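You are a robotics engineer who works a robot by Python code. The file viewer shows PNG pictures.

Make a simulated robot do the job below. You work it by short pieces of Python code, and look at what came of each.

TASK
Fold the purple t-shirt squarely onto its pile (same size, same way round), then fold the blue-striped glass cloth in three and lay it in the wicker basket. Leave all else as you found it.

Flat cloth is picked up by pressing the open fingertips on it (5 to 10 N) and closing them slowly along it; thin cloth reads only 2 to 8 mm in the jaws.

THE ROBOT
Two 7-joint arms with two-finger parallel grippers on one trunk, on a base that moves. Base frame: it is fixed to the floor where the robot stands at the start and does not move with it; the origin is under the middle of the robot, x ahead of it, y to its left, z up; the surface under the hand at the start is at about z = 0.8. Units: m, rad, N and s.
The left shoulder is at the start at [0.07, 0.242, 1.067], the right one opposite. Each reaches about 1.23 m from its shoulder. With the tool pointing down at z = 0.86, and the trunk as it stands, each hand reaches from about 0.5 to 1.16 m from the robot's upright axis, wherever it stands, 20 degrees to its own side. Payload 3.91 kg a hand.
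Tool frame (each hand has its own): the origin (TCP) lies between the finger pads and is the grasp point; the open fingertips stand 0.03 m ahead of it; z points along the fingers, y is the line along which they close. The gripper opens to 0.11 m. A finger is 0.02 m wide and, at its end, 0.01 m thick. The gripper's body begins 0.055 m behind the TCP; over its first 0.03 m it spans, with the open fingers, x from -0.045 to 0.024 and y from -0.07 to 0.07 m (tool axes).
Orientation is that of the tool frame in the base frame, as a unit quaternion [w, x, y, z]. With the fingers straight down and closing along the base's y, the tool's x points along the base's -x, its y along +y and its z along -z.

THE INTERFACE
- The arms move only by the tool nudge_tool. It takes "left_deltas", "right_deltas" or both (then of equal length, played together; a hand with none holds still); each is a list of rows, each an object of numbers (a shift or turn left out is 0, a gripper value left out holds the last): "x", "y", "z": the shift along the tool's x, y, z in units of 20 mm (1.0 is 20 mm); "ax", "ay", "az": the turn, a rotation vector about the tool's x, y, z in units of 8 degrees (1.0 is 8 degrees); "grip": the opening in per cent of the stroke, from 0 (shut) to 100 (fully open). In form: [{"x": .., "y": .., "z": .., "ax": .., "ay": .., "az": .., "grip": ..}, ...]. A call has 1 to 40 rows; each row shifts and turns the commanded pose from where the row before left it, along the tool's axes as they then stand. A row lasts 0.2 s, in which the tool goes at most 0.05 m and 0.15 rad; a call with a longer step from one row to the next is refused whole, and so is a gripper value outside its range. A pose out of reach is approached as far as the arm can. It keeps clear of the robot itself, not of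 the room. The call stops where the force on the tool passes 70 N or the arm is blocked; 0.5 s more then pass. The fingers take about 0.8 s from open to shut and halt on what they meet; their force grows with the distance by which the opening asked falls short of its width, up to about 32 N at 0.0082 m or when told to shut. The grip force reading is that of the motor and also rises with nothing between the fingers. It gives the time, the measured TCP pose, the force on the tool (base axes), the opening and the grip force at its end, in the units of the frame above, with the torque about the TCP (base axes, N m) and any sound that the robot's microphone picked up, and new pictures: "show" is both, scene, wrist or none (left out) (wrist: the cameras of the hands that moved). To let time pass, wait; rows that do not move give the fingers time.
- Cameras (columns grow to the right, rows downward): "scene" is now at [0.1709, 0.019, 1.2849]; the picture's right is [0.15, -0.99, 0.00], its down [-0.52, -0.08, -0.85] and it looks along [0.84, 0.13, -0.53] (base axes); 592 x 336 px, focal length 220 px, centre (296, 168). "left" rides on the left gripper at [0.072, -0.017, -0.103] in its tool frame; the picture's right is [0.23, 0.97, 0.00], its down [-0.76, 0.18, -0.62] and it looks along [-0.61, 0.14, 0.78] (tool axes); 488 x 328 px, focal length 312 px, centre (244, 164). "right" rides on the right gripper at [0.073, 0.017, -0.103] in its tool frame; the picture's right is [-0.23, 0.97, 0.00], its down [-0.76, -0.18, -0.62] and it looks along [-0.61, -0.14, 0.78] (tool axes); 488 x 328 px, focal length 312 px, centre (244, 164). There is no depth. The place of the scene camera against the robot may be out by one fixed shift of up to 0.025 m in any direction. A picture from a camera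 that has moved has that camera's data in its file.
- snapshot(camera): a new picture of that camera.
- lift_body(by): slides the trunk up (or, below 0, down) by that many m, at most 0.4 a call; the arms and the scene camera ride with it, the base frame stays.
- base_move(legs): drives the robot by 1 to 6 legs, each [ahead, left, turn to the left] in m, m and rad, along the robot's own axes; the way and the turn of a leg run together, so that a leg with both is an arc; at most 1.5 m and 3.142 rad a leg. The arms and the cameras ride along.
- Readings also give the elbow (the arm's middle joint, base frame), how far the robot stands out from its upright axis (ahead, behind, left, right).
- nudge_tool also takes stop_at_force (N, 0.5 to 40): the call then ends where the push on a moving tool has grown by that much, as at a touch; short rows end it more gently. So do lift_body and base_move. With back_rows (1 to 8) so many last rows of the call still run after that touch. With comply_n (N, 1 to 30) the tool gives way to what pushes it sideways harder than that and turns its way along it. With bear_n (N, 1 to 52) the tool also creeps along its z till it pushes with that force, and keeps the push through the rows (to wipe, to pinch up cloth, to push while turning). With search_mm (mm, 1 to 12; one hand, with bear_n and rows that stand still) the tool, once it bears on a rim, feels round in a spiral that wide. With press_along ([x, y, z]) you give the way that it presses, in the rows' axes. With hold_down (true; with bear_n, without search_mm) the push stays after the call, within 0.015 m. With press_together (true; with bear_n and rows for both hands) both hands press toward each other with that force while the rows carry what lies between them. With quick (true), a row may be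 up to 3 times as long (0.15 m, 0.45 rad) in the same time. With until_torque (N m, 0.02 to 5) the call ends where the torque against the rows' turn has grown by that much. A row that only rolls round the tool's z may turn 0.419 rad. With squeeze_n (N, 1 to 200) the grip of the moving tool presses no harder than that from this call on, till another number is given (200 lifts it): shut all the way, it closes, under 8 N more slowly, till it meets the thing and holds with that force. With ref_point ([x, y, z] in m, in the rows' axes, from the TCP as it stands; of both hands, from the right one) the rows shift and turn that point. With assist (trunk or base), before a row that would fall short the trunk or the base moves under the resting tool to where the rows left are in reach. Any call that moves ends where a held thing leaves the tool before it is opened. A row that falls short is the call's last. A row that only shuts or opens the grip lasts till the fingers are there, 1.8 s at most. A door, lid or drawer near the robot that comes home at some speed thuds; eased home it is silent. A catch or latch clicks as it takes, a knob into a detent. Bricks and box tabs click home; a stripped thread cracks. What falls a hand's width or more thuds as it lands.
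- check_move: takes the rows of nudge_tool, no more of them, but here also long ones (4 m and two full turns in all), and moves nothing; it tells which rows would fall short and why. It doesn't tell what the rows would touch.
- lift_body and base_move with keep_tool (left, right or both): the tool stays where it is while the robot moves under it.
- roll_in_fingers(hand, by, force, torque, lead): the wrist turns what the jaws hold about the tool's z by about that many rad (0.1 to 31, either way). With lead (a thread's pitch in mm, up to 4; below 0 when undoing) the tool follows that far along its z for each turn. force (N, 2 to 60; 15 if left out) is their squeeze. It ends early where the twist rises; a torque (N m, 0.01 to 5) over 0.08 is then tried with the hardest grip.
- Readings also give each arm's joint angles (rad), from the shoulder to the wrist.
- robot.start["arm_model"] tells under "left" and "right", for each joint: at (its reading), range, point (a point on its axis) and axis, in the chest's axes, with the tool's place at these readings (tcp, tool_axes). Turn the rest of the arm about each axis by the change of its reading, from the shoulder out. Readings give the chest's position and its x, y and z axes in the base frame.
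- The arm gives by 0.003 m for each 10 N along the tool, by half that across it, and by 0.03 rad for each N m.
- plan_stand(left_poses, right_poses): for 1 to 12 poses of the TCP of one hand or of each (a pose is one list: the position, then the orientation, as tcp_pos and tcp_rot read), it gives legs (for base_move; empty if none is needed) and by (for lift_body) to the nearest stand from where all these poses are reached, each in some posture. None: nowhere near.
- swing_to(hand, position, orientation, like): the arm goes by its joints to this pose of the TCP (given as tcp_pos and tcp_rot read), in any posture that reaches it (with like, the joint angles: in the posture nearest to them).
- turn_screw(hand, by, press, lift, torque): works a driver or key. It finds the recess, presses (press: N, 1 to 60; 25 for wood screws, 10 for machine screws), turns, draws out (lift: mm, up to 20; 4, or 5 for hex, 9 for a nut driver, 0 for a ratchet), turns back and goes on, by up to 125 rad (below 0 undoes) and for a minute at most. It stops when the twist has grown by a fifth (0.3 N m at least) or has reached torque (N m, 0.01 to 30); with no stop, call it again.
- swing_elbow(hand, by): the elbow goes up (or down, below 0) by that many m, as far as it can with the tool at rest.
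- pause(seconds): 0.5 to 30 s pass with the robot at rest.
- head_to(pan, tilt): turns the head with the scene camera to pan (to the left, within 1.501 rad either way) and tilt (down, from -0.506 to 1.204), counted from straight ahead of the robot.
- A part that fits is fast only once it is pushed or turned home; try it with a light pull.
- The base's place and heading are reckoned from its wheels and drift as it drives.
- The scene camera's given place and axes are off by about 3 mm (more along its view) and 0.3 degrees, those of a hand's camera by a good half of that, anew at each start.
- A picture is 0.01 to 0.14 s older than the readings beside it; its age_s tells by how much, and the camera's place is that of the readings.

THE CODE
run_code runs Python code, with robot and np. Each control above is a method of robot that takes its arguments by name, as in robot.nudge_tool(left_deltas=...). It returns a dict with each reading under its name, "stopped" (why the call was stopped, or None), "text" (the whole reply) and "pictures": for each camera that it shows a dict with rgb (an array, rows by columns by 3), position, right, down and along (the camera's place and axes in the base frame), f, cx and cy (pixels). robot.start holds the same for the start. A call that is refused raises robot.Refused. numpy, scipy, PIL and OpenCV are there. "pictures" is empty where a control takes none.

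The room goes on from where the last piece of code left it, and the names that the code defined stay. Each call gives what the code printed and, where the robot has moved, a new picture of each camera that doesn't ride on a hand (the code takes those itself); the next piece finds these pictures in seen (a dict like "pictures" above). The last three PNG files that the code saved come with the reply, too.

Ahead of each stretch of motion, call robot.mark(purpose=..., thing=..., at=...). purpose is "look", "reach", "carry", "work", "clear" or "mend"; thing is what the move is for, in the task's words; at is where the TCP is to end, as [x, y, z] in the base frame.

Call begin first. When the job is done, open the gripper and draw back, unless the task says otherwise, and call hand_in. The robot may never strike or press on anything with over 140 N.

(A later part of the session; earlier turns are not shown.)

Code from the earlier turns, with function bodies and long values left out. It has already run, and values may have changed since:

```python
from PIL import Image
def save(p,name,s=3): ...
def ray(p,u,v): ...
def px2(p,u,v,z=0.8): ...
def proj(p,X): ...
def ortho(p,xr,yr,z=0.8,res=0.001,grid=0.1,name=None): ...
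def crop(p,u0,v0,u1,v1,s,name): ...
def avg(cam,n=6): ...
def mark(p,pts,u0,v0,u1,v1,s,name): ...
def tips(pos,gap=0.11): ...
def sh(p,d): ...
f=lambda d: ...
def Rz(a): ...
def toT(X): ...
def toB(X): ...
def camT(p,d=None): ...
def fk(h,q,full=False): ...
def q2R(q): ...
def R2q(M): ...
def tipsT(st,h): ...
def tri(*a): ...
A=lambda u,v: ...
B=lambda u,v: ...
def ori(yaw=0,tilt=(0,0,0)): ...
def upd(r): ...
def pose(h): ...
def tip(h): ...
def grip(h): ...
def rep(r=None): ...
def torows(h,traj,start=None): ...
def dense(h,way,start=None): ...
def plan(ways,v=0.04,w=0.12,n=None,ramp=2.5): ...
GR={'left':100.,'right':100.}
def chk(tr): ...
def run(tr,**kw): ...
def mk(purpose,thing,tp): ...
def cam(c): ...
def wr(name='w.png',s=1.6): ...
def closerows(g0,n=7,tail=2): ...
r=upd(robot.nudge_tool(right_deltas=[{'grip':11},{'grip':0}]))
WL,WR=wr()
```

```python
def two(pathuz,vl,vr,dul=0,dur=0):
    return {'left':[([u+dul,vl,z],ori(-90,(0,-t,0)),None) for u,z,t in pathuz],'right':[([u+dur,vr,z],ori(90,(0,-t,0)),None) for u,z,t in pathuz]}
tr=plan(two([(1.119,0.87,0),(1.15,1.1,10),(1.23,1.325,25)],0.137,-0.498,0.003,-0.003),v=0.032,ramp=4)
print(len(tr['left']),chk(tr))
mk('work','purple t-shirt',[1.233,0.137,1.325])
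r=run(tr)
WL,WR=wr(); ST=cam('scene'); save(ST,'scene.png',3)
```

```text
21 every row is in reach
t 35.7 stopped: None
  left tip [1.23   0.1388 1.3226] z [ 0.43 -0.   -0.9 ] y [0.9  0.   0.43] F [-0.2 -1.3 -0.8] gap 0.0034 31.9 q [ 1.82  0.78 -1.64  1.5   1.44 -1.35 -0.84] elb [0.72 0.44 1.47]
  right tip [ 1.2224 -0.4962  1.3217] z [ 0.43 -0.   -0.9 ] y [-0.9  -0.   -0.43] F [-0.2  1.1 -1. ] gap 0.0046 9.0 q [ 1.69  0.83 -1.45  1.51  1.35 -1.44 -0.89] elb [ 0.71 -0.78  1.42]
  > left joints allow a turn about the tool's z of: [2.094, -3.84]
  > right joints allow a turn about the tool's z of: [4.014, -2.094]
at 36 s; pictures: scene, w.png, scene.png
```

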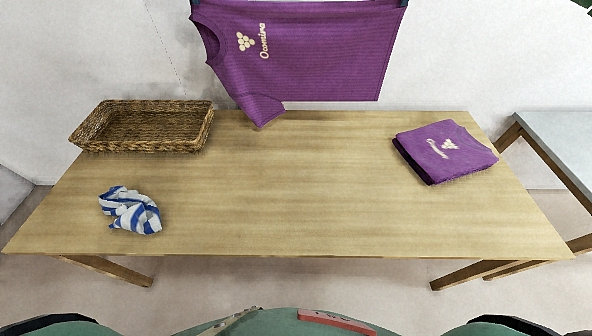

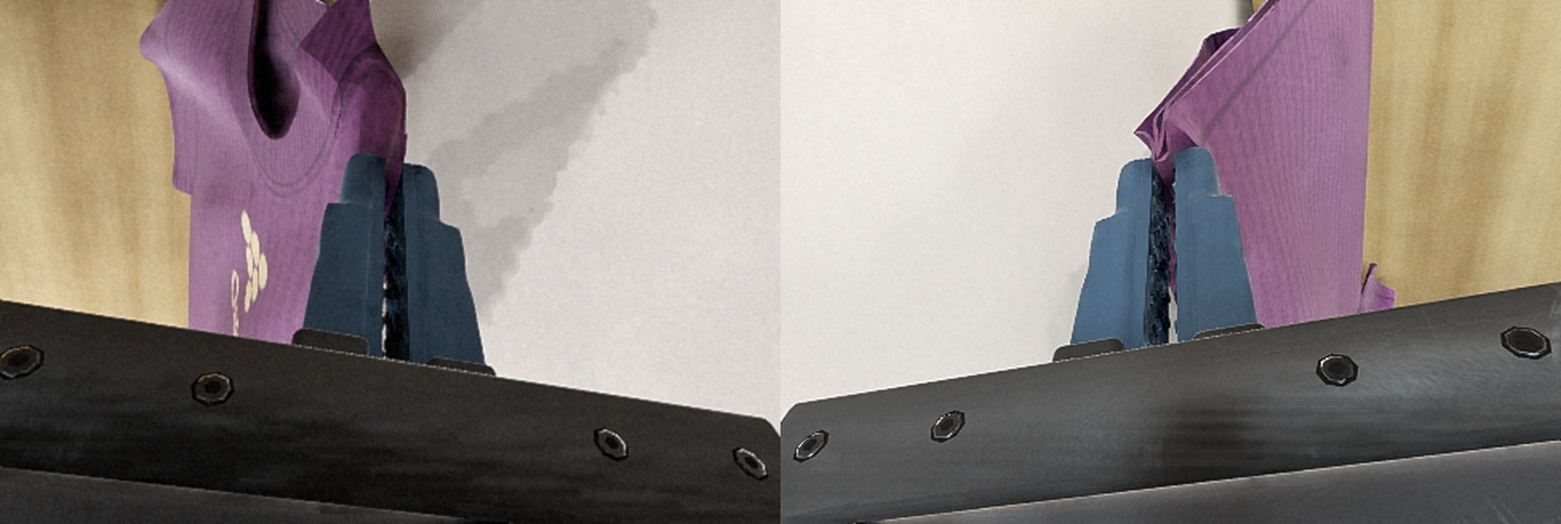

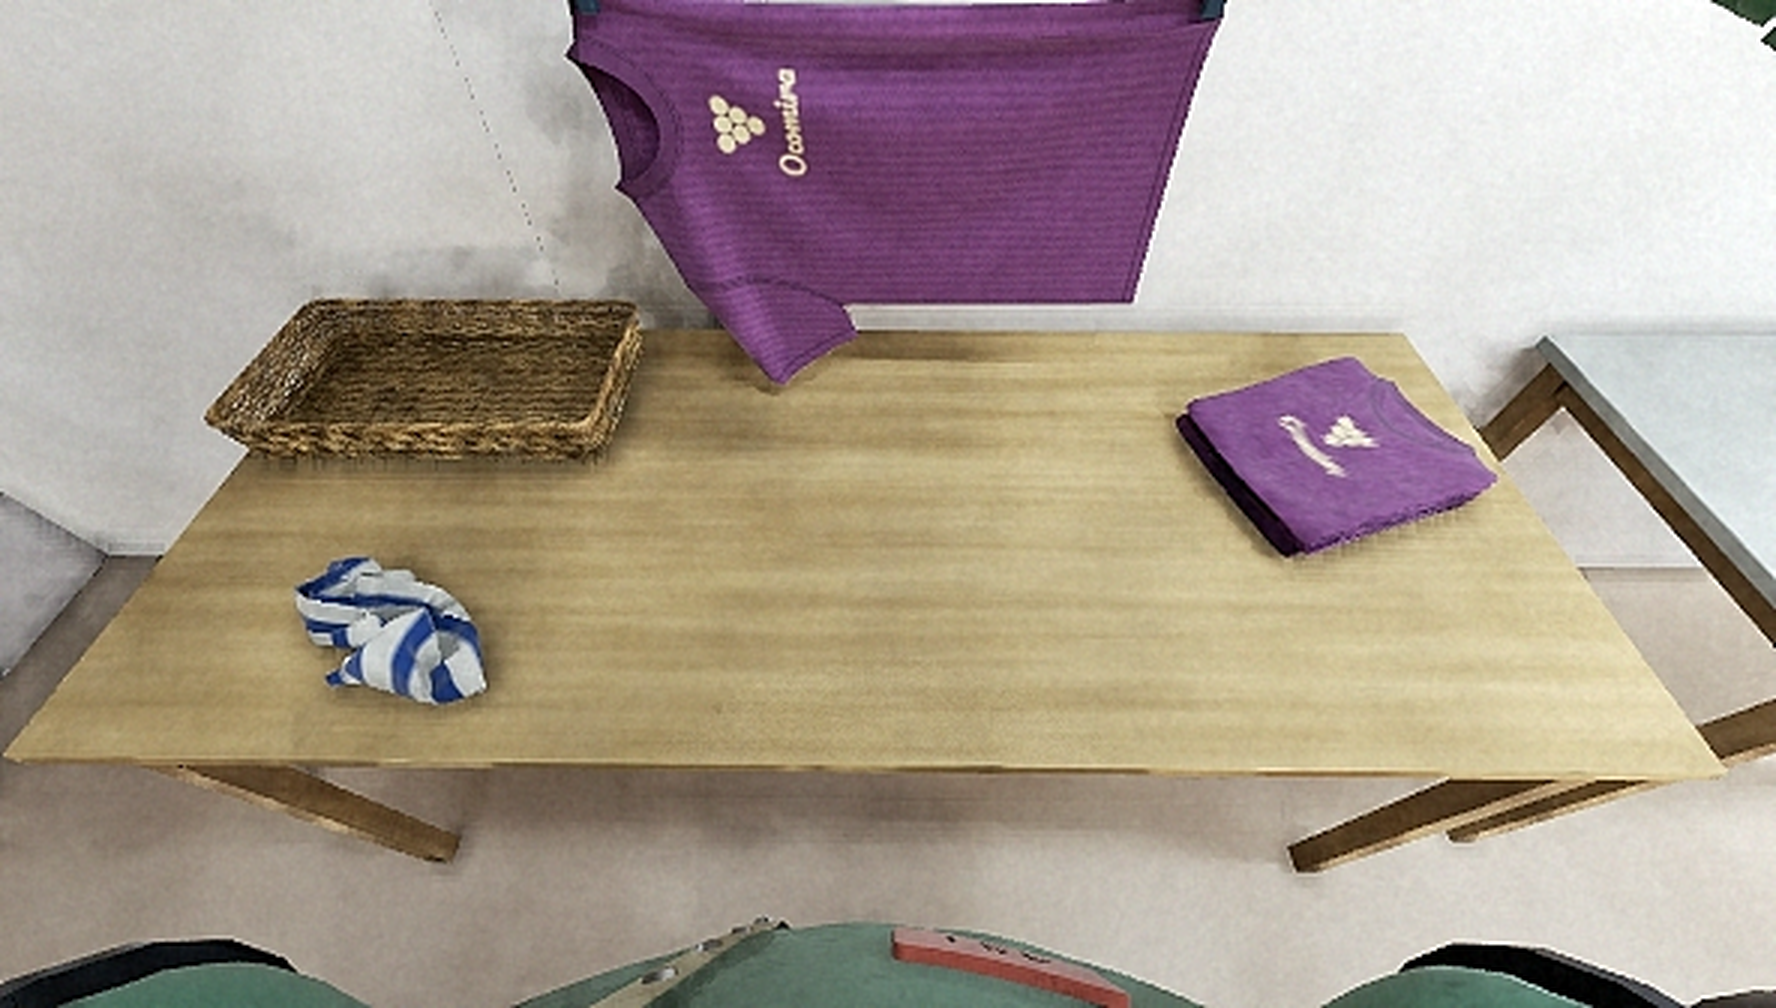

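```python
WL,WR=wr(); ST=cam('scene'); crop(ST,170,0,420,150,6,'c.png')
def pxu(p,a,b,u):
    o,d=ray(p,a,b); return o+d*(u-o[0])/d[0]
for uu in (1.18,1.21,1.24): print(pxu(ST,780/3,385/3,uu).round(3),pxu(ST,1133/3,302/3,uu).round(3))
```

```text
[ 1.18  -0.002  0.847] [ 1.18  -0.506  0.999]
[1.21  0.004 0.82 ] [ 1.21  -0.519  0.978]
[1.24  0.011 0.793] [ 1.24  -0.532  0.957]
at 36 s; pictures: w.png, c.png
```

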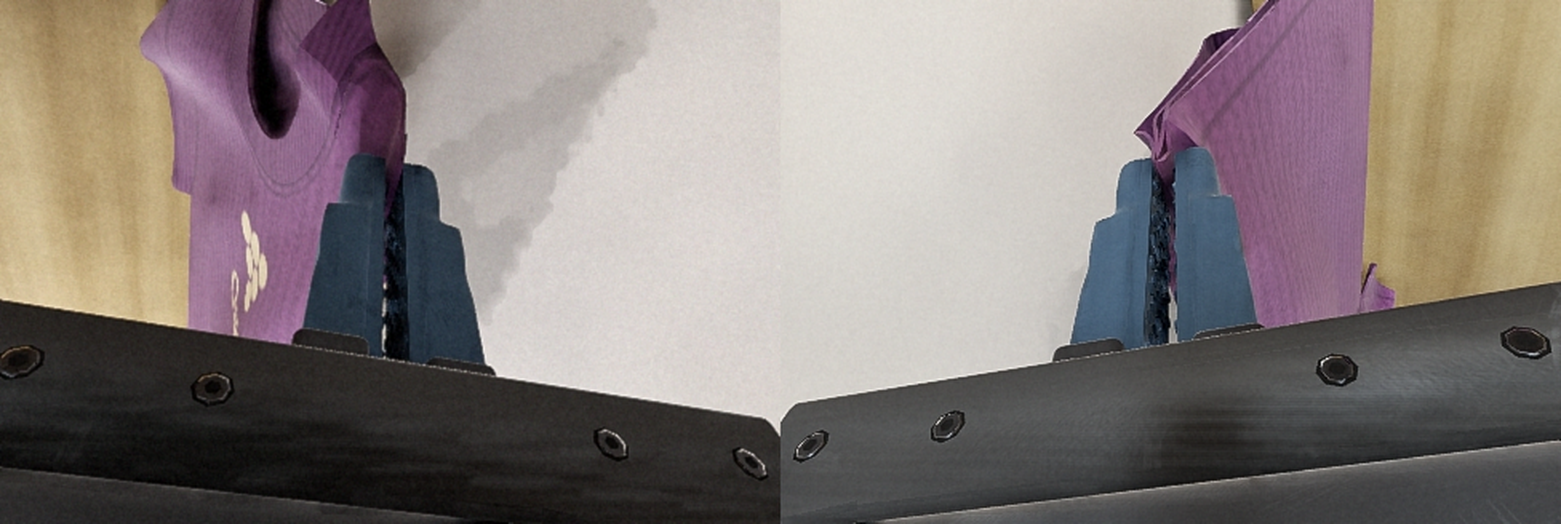

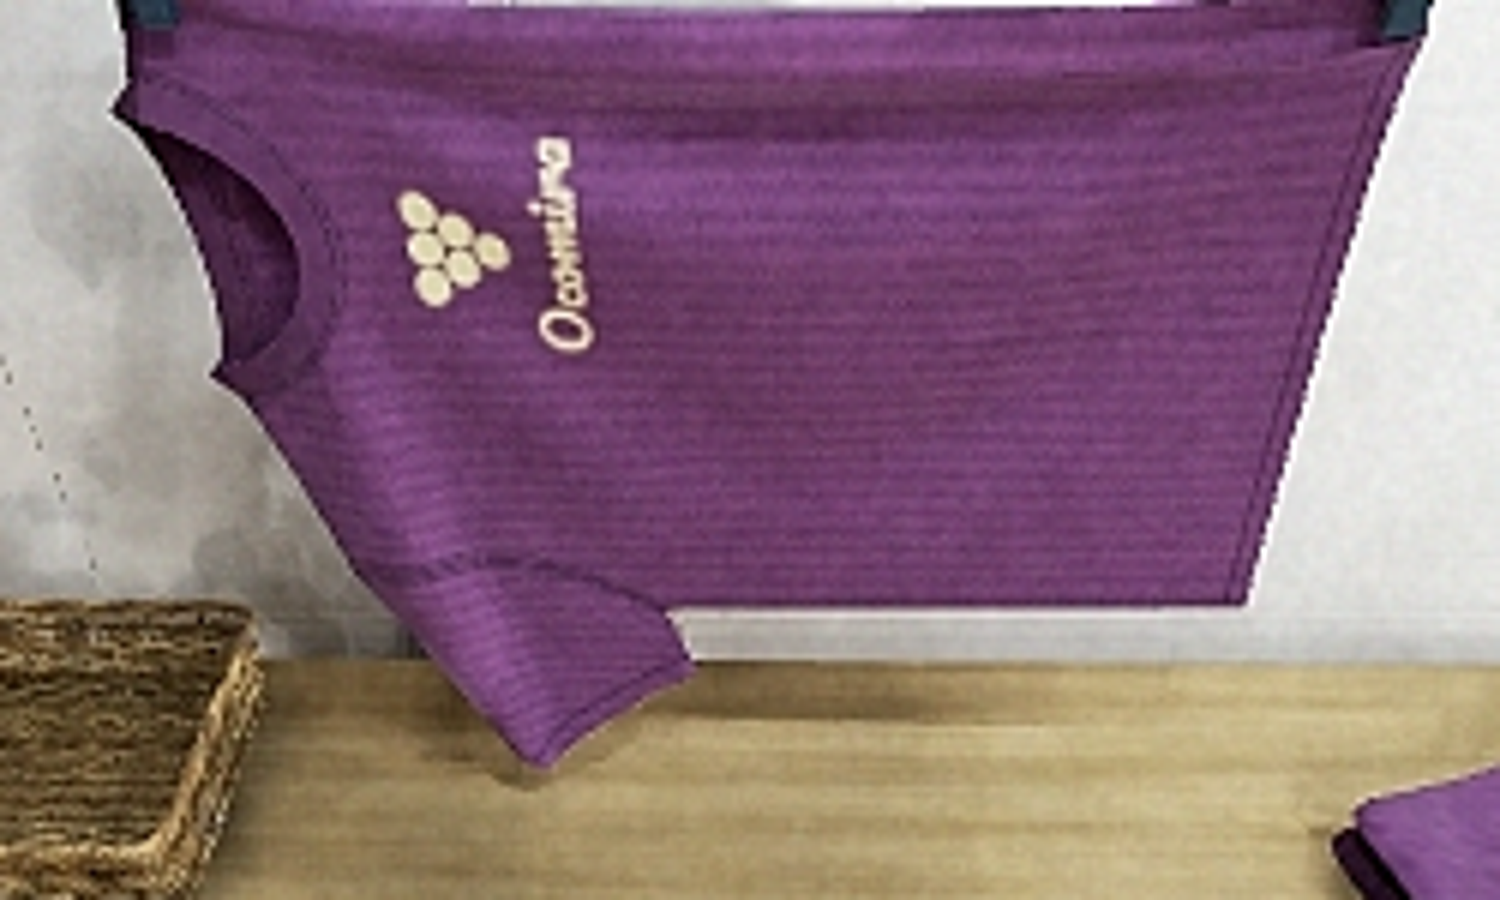

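```python
tr=plan(two([(1.185,1.30,25),(1.055,1.17,28),(0.895,1.0,33),(0.775,0.872,38),(0.722,0.826,40)],0.138,-0.497,0.0,-0.0),v=0.032,ramp=3)
print(len(tr['left']),chk(tr))
mk('work','purple t-shirt',[0.70,0.138,0.82])
r=run(tr)
WL,WR=wr(); ST=cam('scene'); save(ST,'scene.png',3)
```

```text
26 every row is in reach
t 42.5 stopped: None
  left tip [0.7223 0.1375 0.825 ] z [ 0.64  0.   -0.77] y [ 0.77 -0.    0.64] F [ 0.1 -0.4  0.4] gap 0.0034 31.9 q [ 1.03  1.19 -2.07  2.39 -0.14 -1.18  0.23] elb [0.51 0.57 1.24]
  right tip [ 0.7225 -0.4952  0.8258] z [ 0.64  0.   -0.77] y [-0.77  0.   -0.64] F [-0.   0.6 -0.6] gap 0.0046 9.1 q [ 0.85  1.3  -1.85  2.38 -0.14 -1.08  0.14] elb [ 0.45 -0.91  1.24]
  > left joints allow a turn about the tool's z of: [3.491, -2.967]
  > right joints allow a turn about the tool's z of: [2.967, -3.316]
at 43 s; pictures: scene, w.png, scene.png
```

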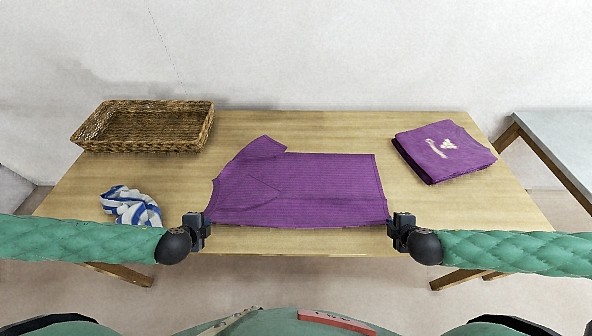

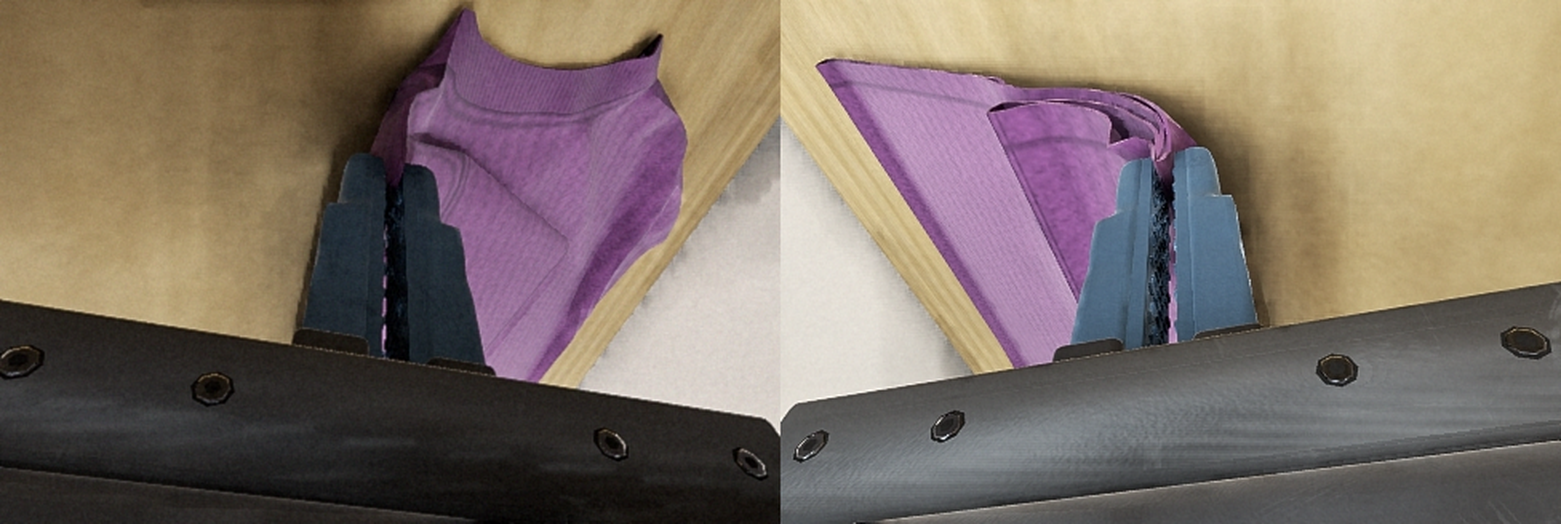

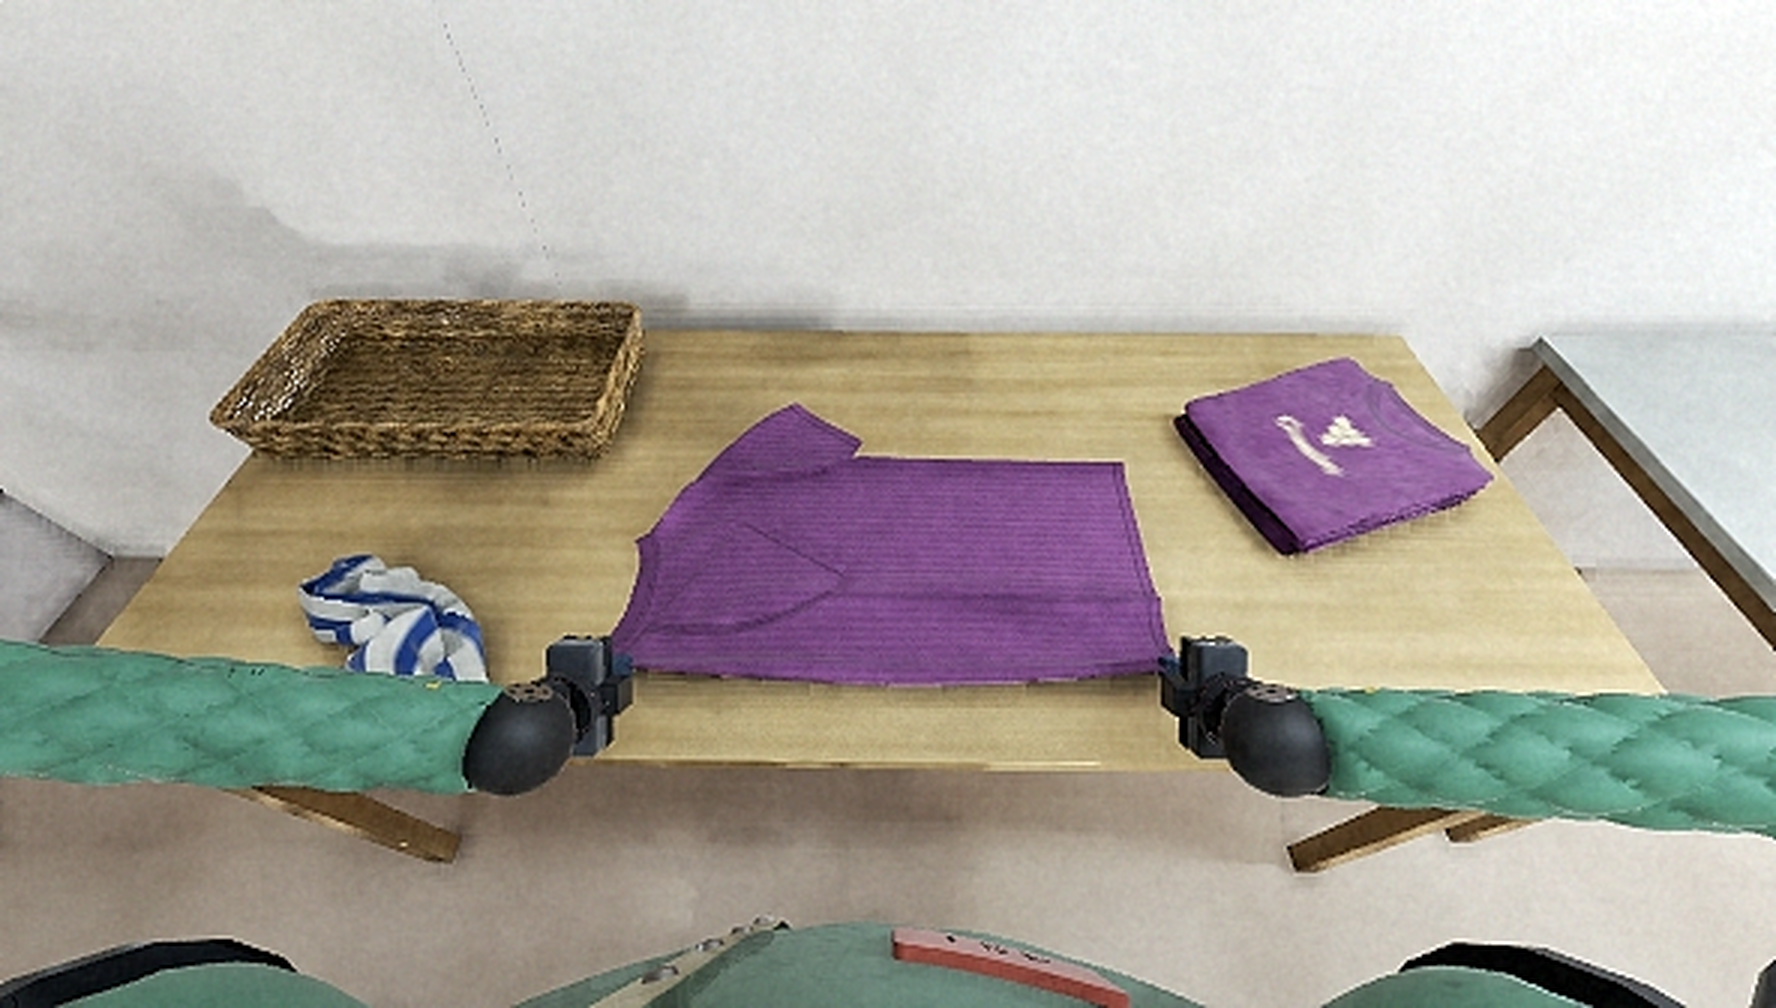

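```python
ortho(ST,(0.6,1.3),(-0.6,0.3),z=0.805,res=0.0006,grid=0.05,name='o.png')
for k,(u,v) in {'far hem':(1124,463),'far pit':(856,457),'cuff low':(863,443),'cuff tip':(796,403),'far shoulder':(688,484),'far neck':(637,540),'fold mid':(900,686),'near cuff tip':(742,522)}.items(): print(k,px2(ST,u/3,v/3,0.804).round(3))
```

```text
far hem [ 1.058 -0.524  0.804]
far pit [ 1.068 -0.122  0.804]
cuff low [ 1.097 -0.132  0.804]
cuff tip [ 1.186 -0.021  0.804]
far shoulder [1.015 0.122 0.804]
far neck [0.915 0.173 0.804]
fold mid [ 0.707 -0.186  0.804]
near cuff tip [0.946 0.033 0.804]
at 43 s; pictures: o.png
```

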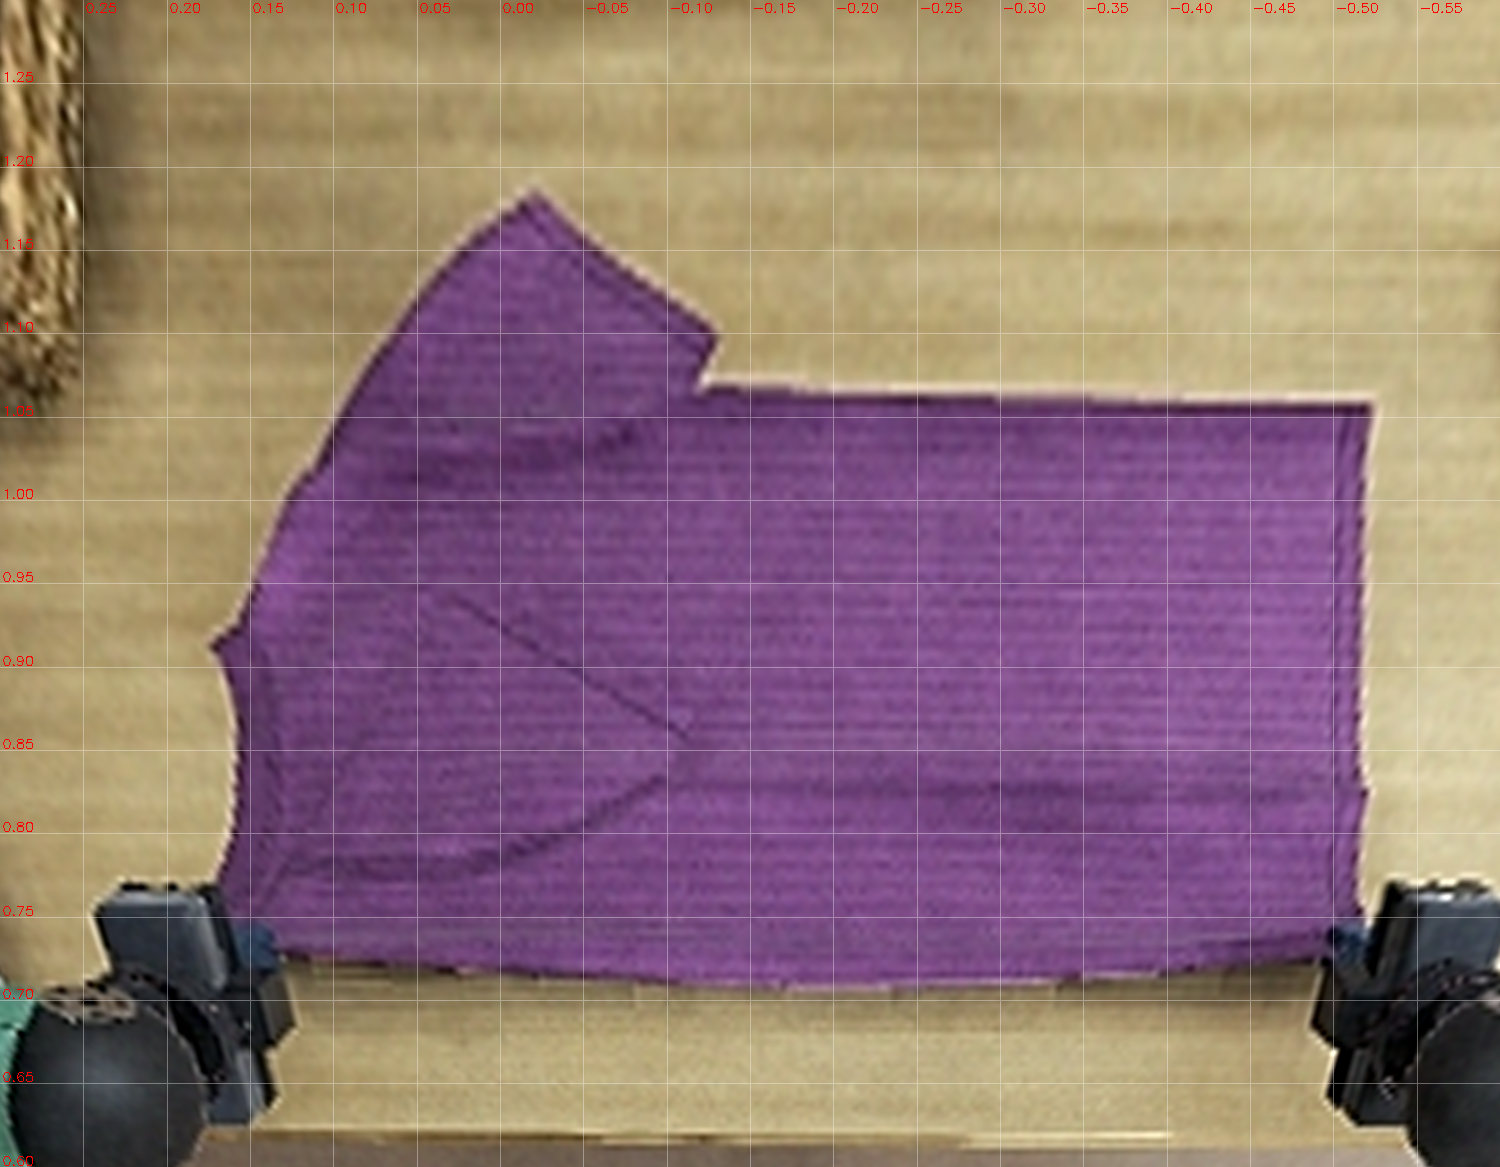

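```python
def still(h,g): return (tip(h),pose(h)[1],g)
GR.update(left=32,right=32)
wl=[([0.695,0.139,0.856],ori(-90,(0,-40,0)),32),([0.74,0.125,0.92],ori(-90,(0,-32,0)),32),([1.10,-0.01,0.89],ori(-90),32),([1.148,-0.021,0.818],ori(-90),32)]
wrr=[([0.695,-0.497,0.856],ori(90,(0,-40,0)),32),([0.73,-0.50,0.92],ori(90,(0,-32,0)),32),([1.0,-0.502,0.89],ori(90),32),([1.029,-0.502,0.818],ori(90),32)]
tr=plan({'left':wl,'right':wrr},v=0.042)
for h in tr: tr[h]=[still(h,32)]+tr[h]
print(len(tr['left']),chk(tr))
mk('reach','purple t-shirt',[1.148,-0.021,0.818])
r=run(tr)
WL,WR=wr(); ST=cam('scene'); ortho(ST,(0.6,1.3),(-0.6,0.3),z=0.805,res=0.0006,grid=0.05,name='o.png');
a=ortho(WL,(1.0,1.24),(-0.1,0.08),z=0.805,res=0.0004,grid=0.02)
b=ortho(WR,(0.88,1.12),(-0.58,-0.42),z=0.805,res=0.0004,grid=0.02)
Image.fromarray(np.hstack([a[:600],b[:600]])).save('c.png')
```

```text
18 every row is in reach
t 47.2 stopped: None
  left tip [ 1.1483 -0.0205  0.8195] z [-0.  0. -1.] y [ 1.  0. -0.] F [0.4 0.3 0. ] gap 0.0353 0.1 q [ 1.33  0.48 -1.8   1.28  1.45 -1.18 -0.72] elb [0.8  0.3  1.24]
  right tip [ 1.0284 -0.5033  0.8193] z [ 0.  0. -1.] y [-1. -0. -0.] F [-0.1  0.1 -0.4] gap 0.0357 0.0 q [ 1.22  0.9  -1.69  1.63  1.31 -1.19 -0.78] elb [ 0.67 -0.8   1.24]
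  > left joints allow a turn about the tool's z of: [2.269, -3.665]
  > right joints allow a turn about the tool's z of: [3.84, -2.094]
at 47 s; pictures: scene, w.png, o.png, c.png
```

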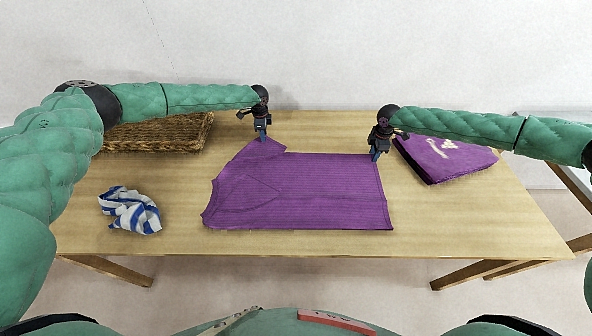

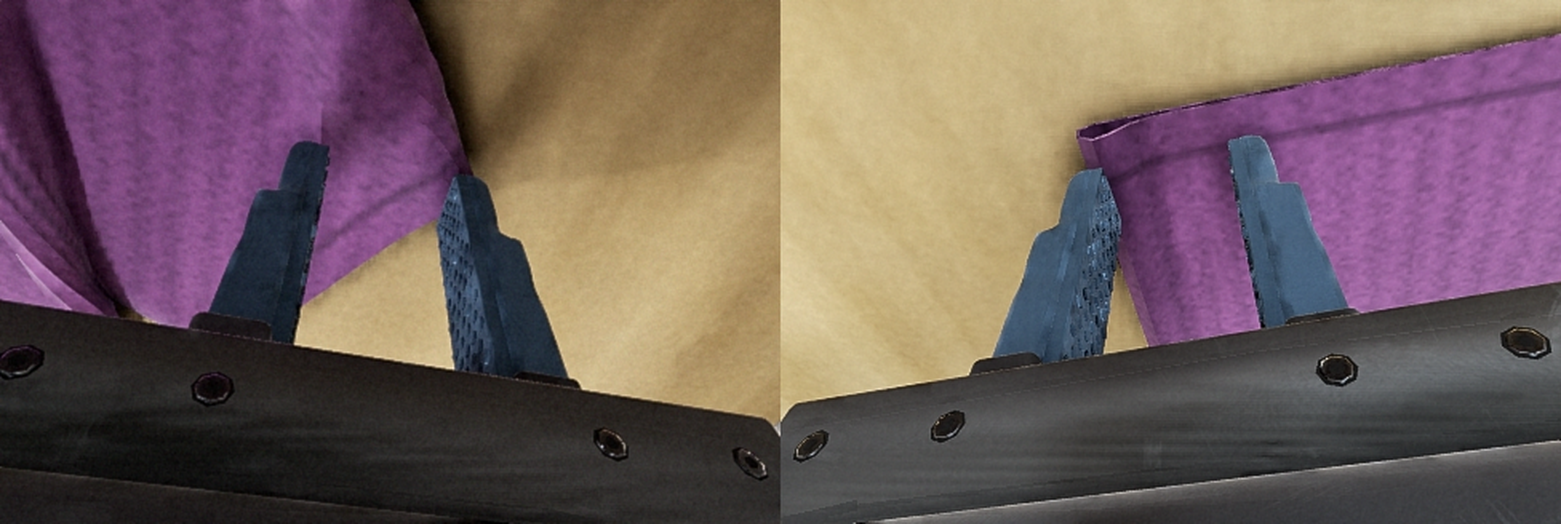

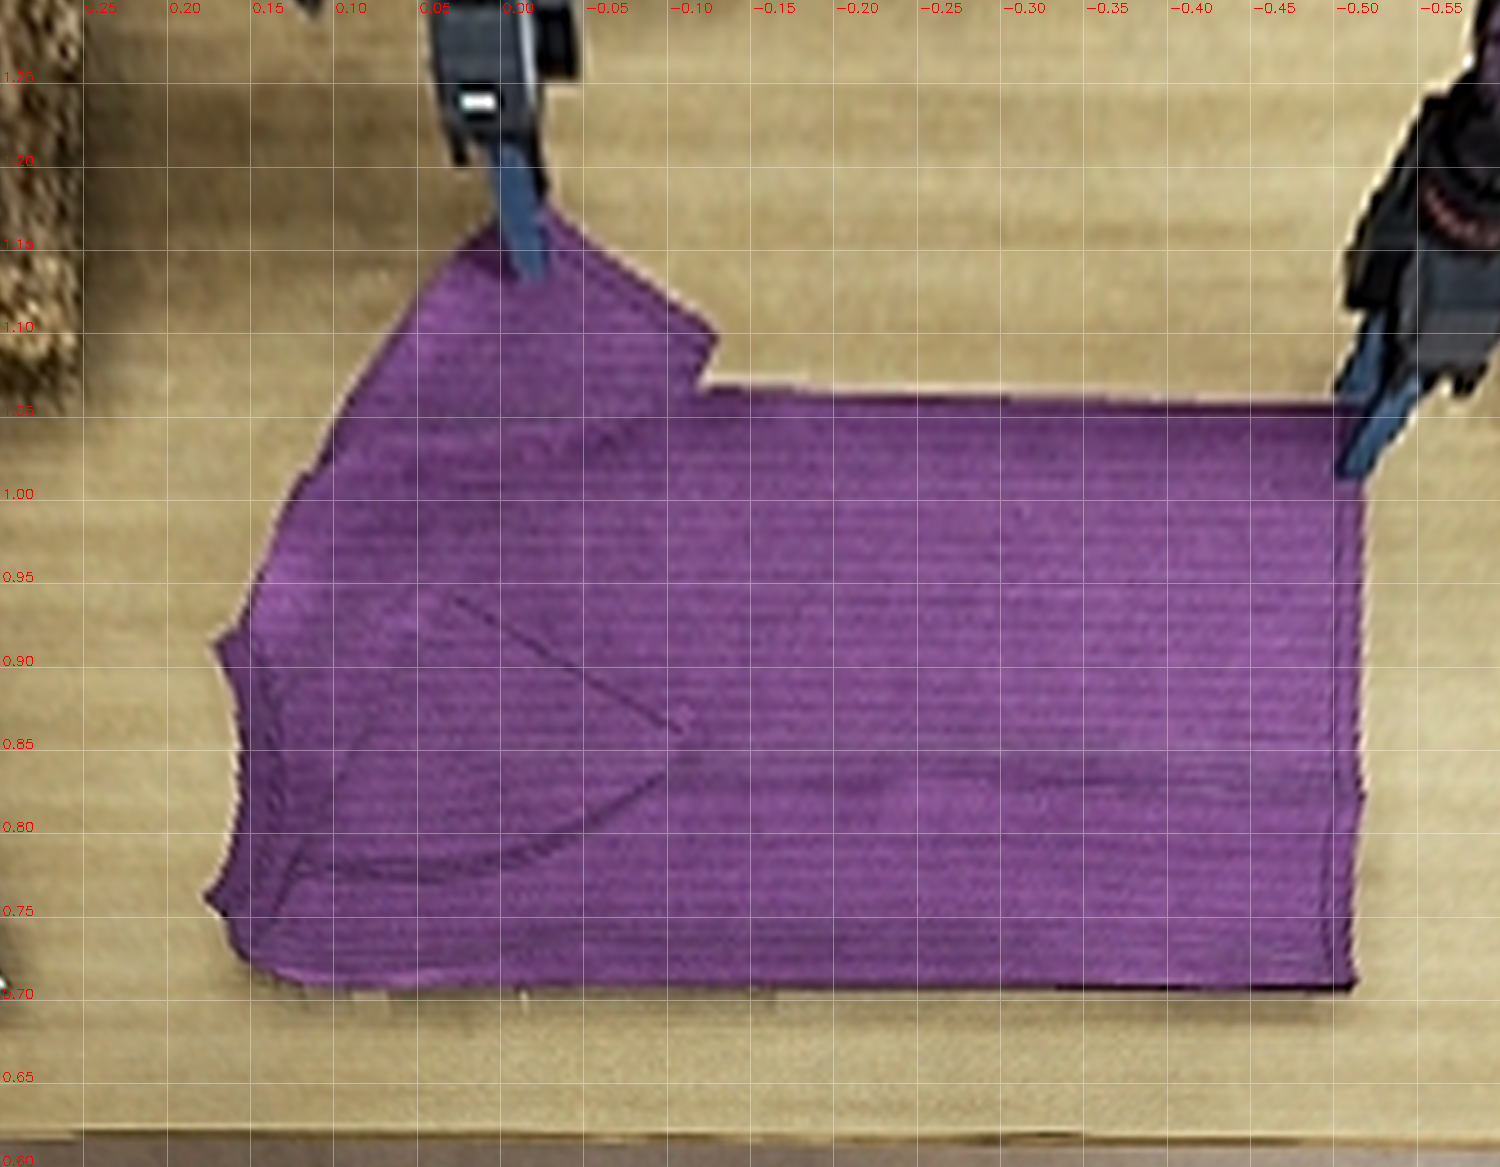

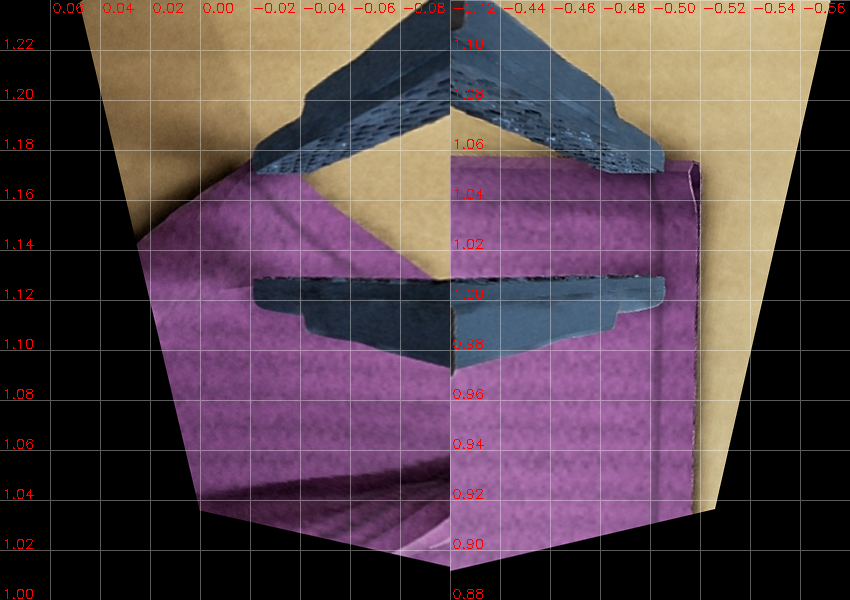

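```python
def pinchrows(h,target,g0,shift=(0,0,0),steps=None,wait=5,down=0.009):
    "target: xy of the tips; shift: whole shift of the hand while it closes (table axes)"
    p,M=pose(h); t=tip(h)
    d=np.array([target[0]-t[0],target[1]-t[1],-down])
    def row(dw,**k):
        x=M.T@np.asarray(dw,float)/0.02; return dict(x=round(float(x[0]),4),y=round(float(x[1]),4),z=round(float(x[2]),4),**k)
    rows=[row([d[0],d[1],d[2]*0.5]),row([0,0,d[2]*0.5])]+[{}]*wait
    steps=steps or list(np.linspace(g0,12,max(2,int(round((g0-12)/6.5))+1))[1:])+[0]
    gp=g0
    for g in steps:
        fr=(gp-max(g,4))/(g0-4); dw=np.array(shift,float)*fr
        if np.linalg.norm(dw)<2e-4: dw=M[:,0]*2e-4*(1 if len(rows)%2 else -1)
        rows.append(row(dw,grip=round(float(g),1))); gp=max(g,4)
    return rows+[{'grip':0}]
rl=pinchrows('left',(1.144,-0.024),32,(-0.015,0,0)); rr=pinchrows('right',(1.027,-0.502),32,(-0.015,0,0))
print(rl)
mk('reach','purple t-shirt',[1.129,-0.024,0.802])
r=upd(robot.nudge_tool(left_deltas=rl,right_deltas=rr,bear_n=7)); GR.update(left=0,right=0); rep()
WL,WR=wr()
```

```text
[{'x': -0.1737, 'y': -0.2137, 'z': 0.2256}, {'x': -0.0, 'y': 0.0006, 'z': 0.225}, {}, {}, {}, {}, {}, {'x': 0.0004, 'y': -0.1786, 'z': 0.0005, 'grip': 25.3}, {'x': 0.0004, 'y': -0.1786, 'z': 0.0005, 'grip': 18.7}, {'x': 0.0004, 'y': -0.1786, 'z': 0.0005, 'grip': 12.0}, {'x': 0.0005, 'y': -0.2143, 'z': 0.0006, 'grip': 0.0}, {'grip': 0}]
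t 49.8 stopped: None
  left tip [ 1.1303 -0.0244  0.8036] z [ 0.  0. -1.] y [ 1. -0.  0.] F [2.1 0.1 7.9] gap 0.0023 28.7 q [ 1.31  0.49 -1.8   1.31  1.41 -1.17 -0.69] elb [0.8  0.3  1.23]
  right tip [ 1.0135 -0.5023  0.8026] z [ 0.01  0.   -1.  ] y [-1.   -0.   -0.01] F [ 1.9 -0.2  6.1] gap 0.0034 32.3 q [ 1.19  0.91 -1.69  1.65  1.27 -1.17 -0.76] elb [ 0.66 -0.81  1.23]
  > left joints allow a turn about the tool's z of: [2.269, -3.665]
  > right joints allow a turn about the tool's z of: [3.84, -2.269]
at 50 s; pictures: scene, w.png
```

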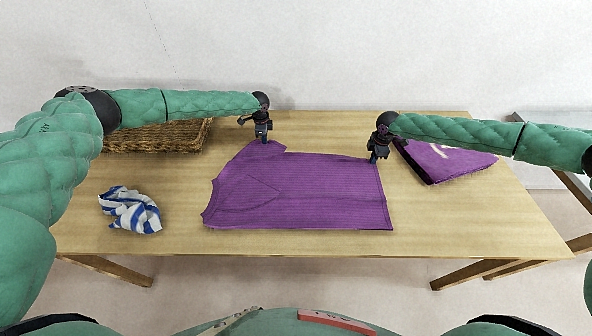

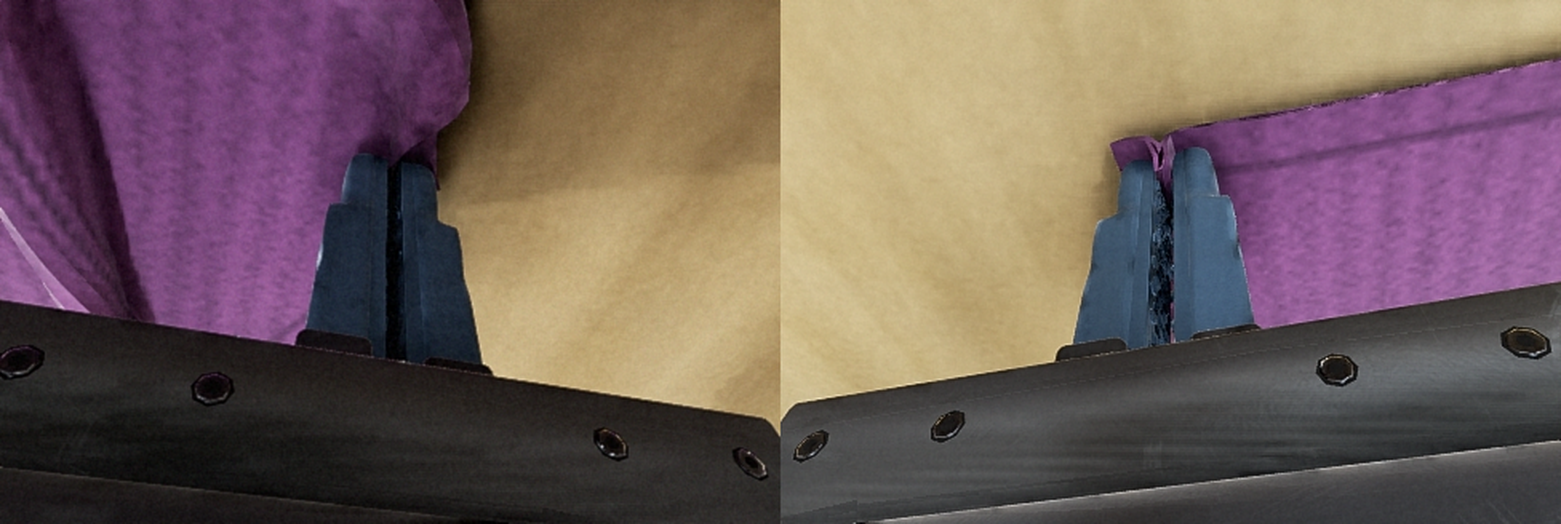

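```python
wl=[];wrr=[]
for a in (35,65,95,125,155,180):
    f=a/180; c=np.cos(np.radians(a)); s_=np.sin(np.radians(a)); t=40*f
    wl.append(([0.965+0.166*c,-0.024+0.022*min(1,f*2),0.804+0.14*s_+0.024*f],ori(-90,(0,-t,0)),None))
    wrr.append(([0.968+0.046*c,-0.503,0.803+0.038*s_+0.023*f],ori(90,(0,-t,0)),None))
tr=plan({'left':wl,'right':wrr},v=0.03)
print(len(tr['left']),chk(tr))
mk('work','purple t-shirt',wl[-1][0])
r=run(tr)
WL,WR=wr(); ST=cam('scene'); ortho(ST,(0.6,1.3),(-0.6,0.3),z=0.81,res=0.0006,grid=0.05,name='o.png');
```

```text
19 every row is in reach
t 55.2 stopped: None
  left tip [ 0.798  -0.0023  0.8257] z [ 0.64  0.   -0.77] y [0.77 0.   0.64] F [ 0.1 -0.   0.2] gap 0.0023 28.3 q [ 1.12  0.84 -2.03  2.29  0.07 -1.37  0.29] elb [0.67 0.46 1.19]
  right tip [ 0.9219 -0.5015  0.8236] z [ 0.64 -0.01 -0.77] y [-0.77  0.   -0.64] F [-0.6  0.3 -0.1] gap 0.0034 32.2 q [ 0.97  1.14 -1.68  2.08  0.21 -0.95 -0.08] elb [ 0.54 -0.88  1.22]
  > left joints allow a turn about the tool's z of: [3.665, -4.363]
  > right joints allow a turn about the tool's z of: [4.887, -3.491]
at 55 s; pictures: scene, w.png, o.png
```

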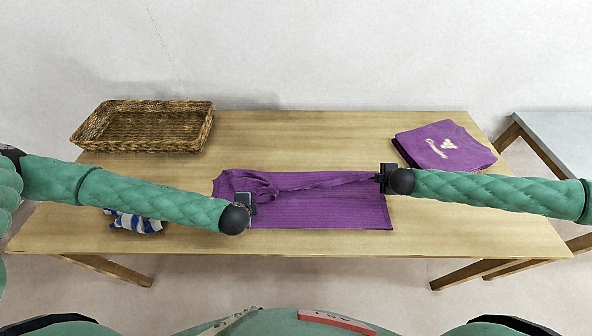

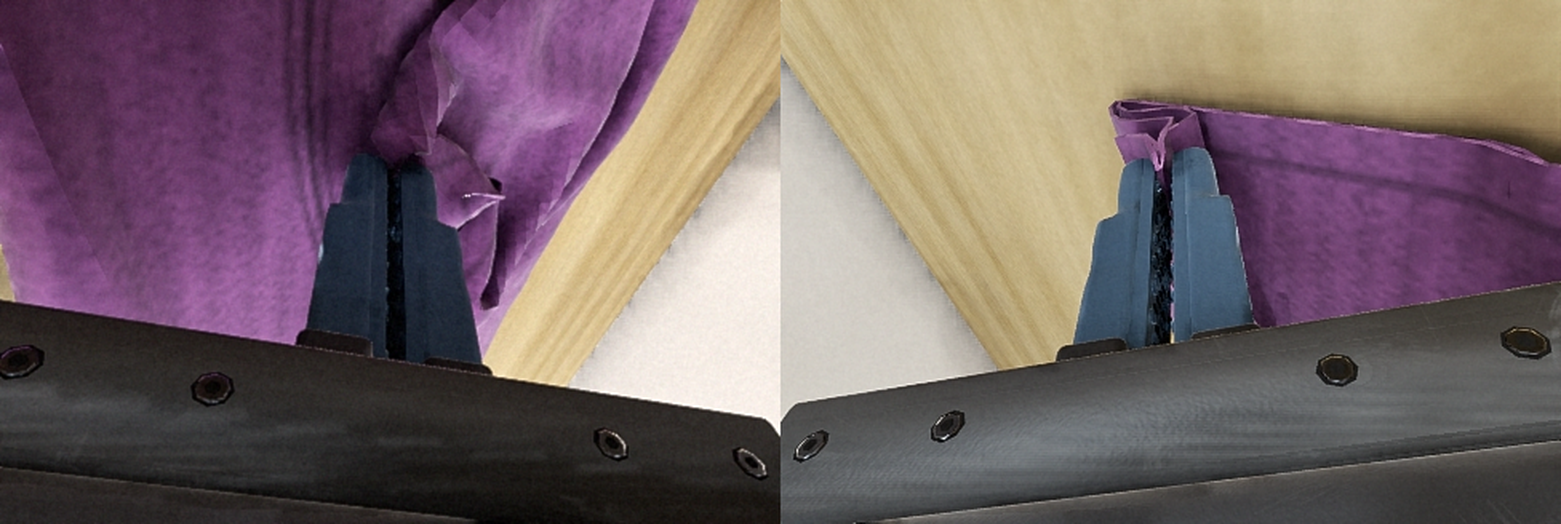

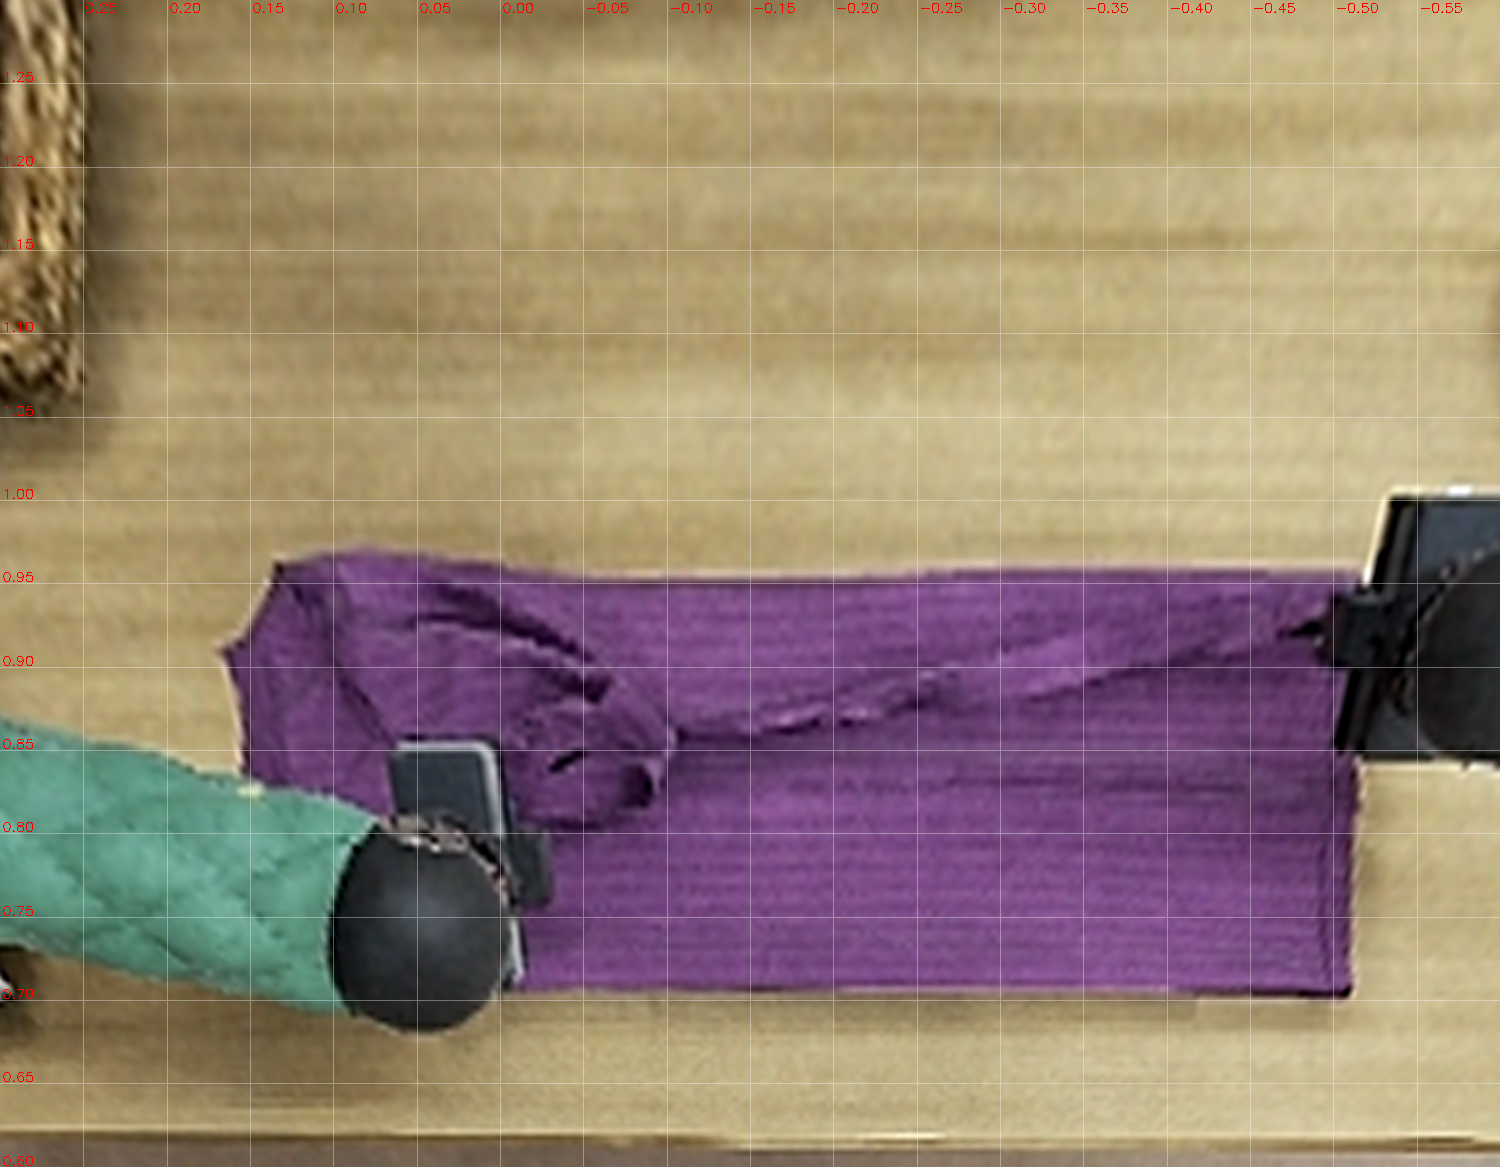

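```python
crop(ST,200,160,300,235,14,'c.png'); save(WL,'wl.png',3); save(WR,'wr.png',3)
```

```text
at 55 s; pictures: c.png, wl.png, wr.png
```

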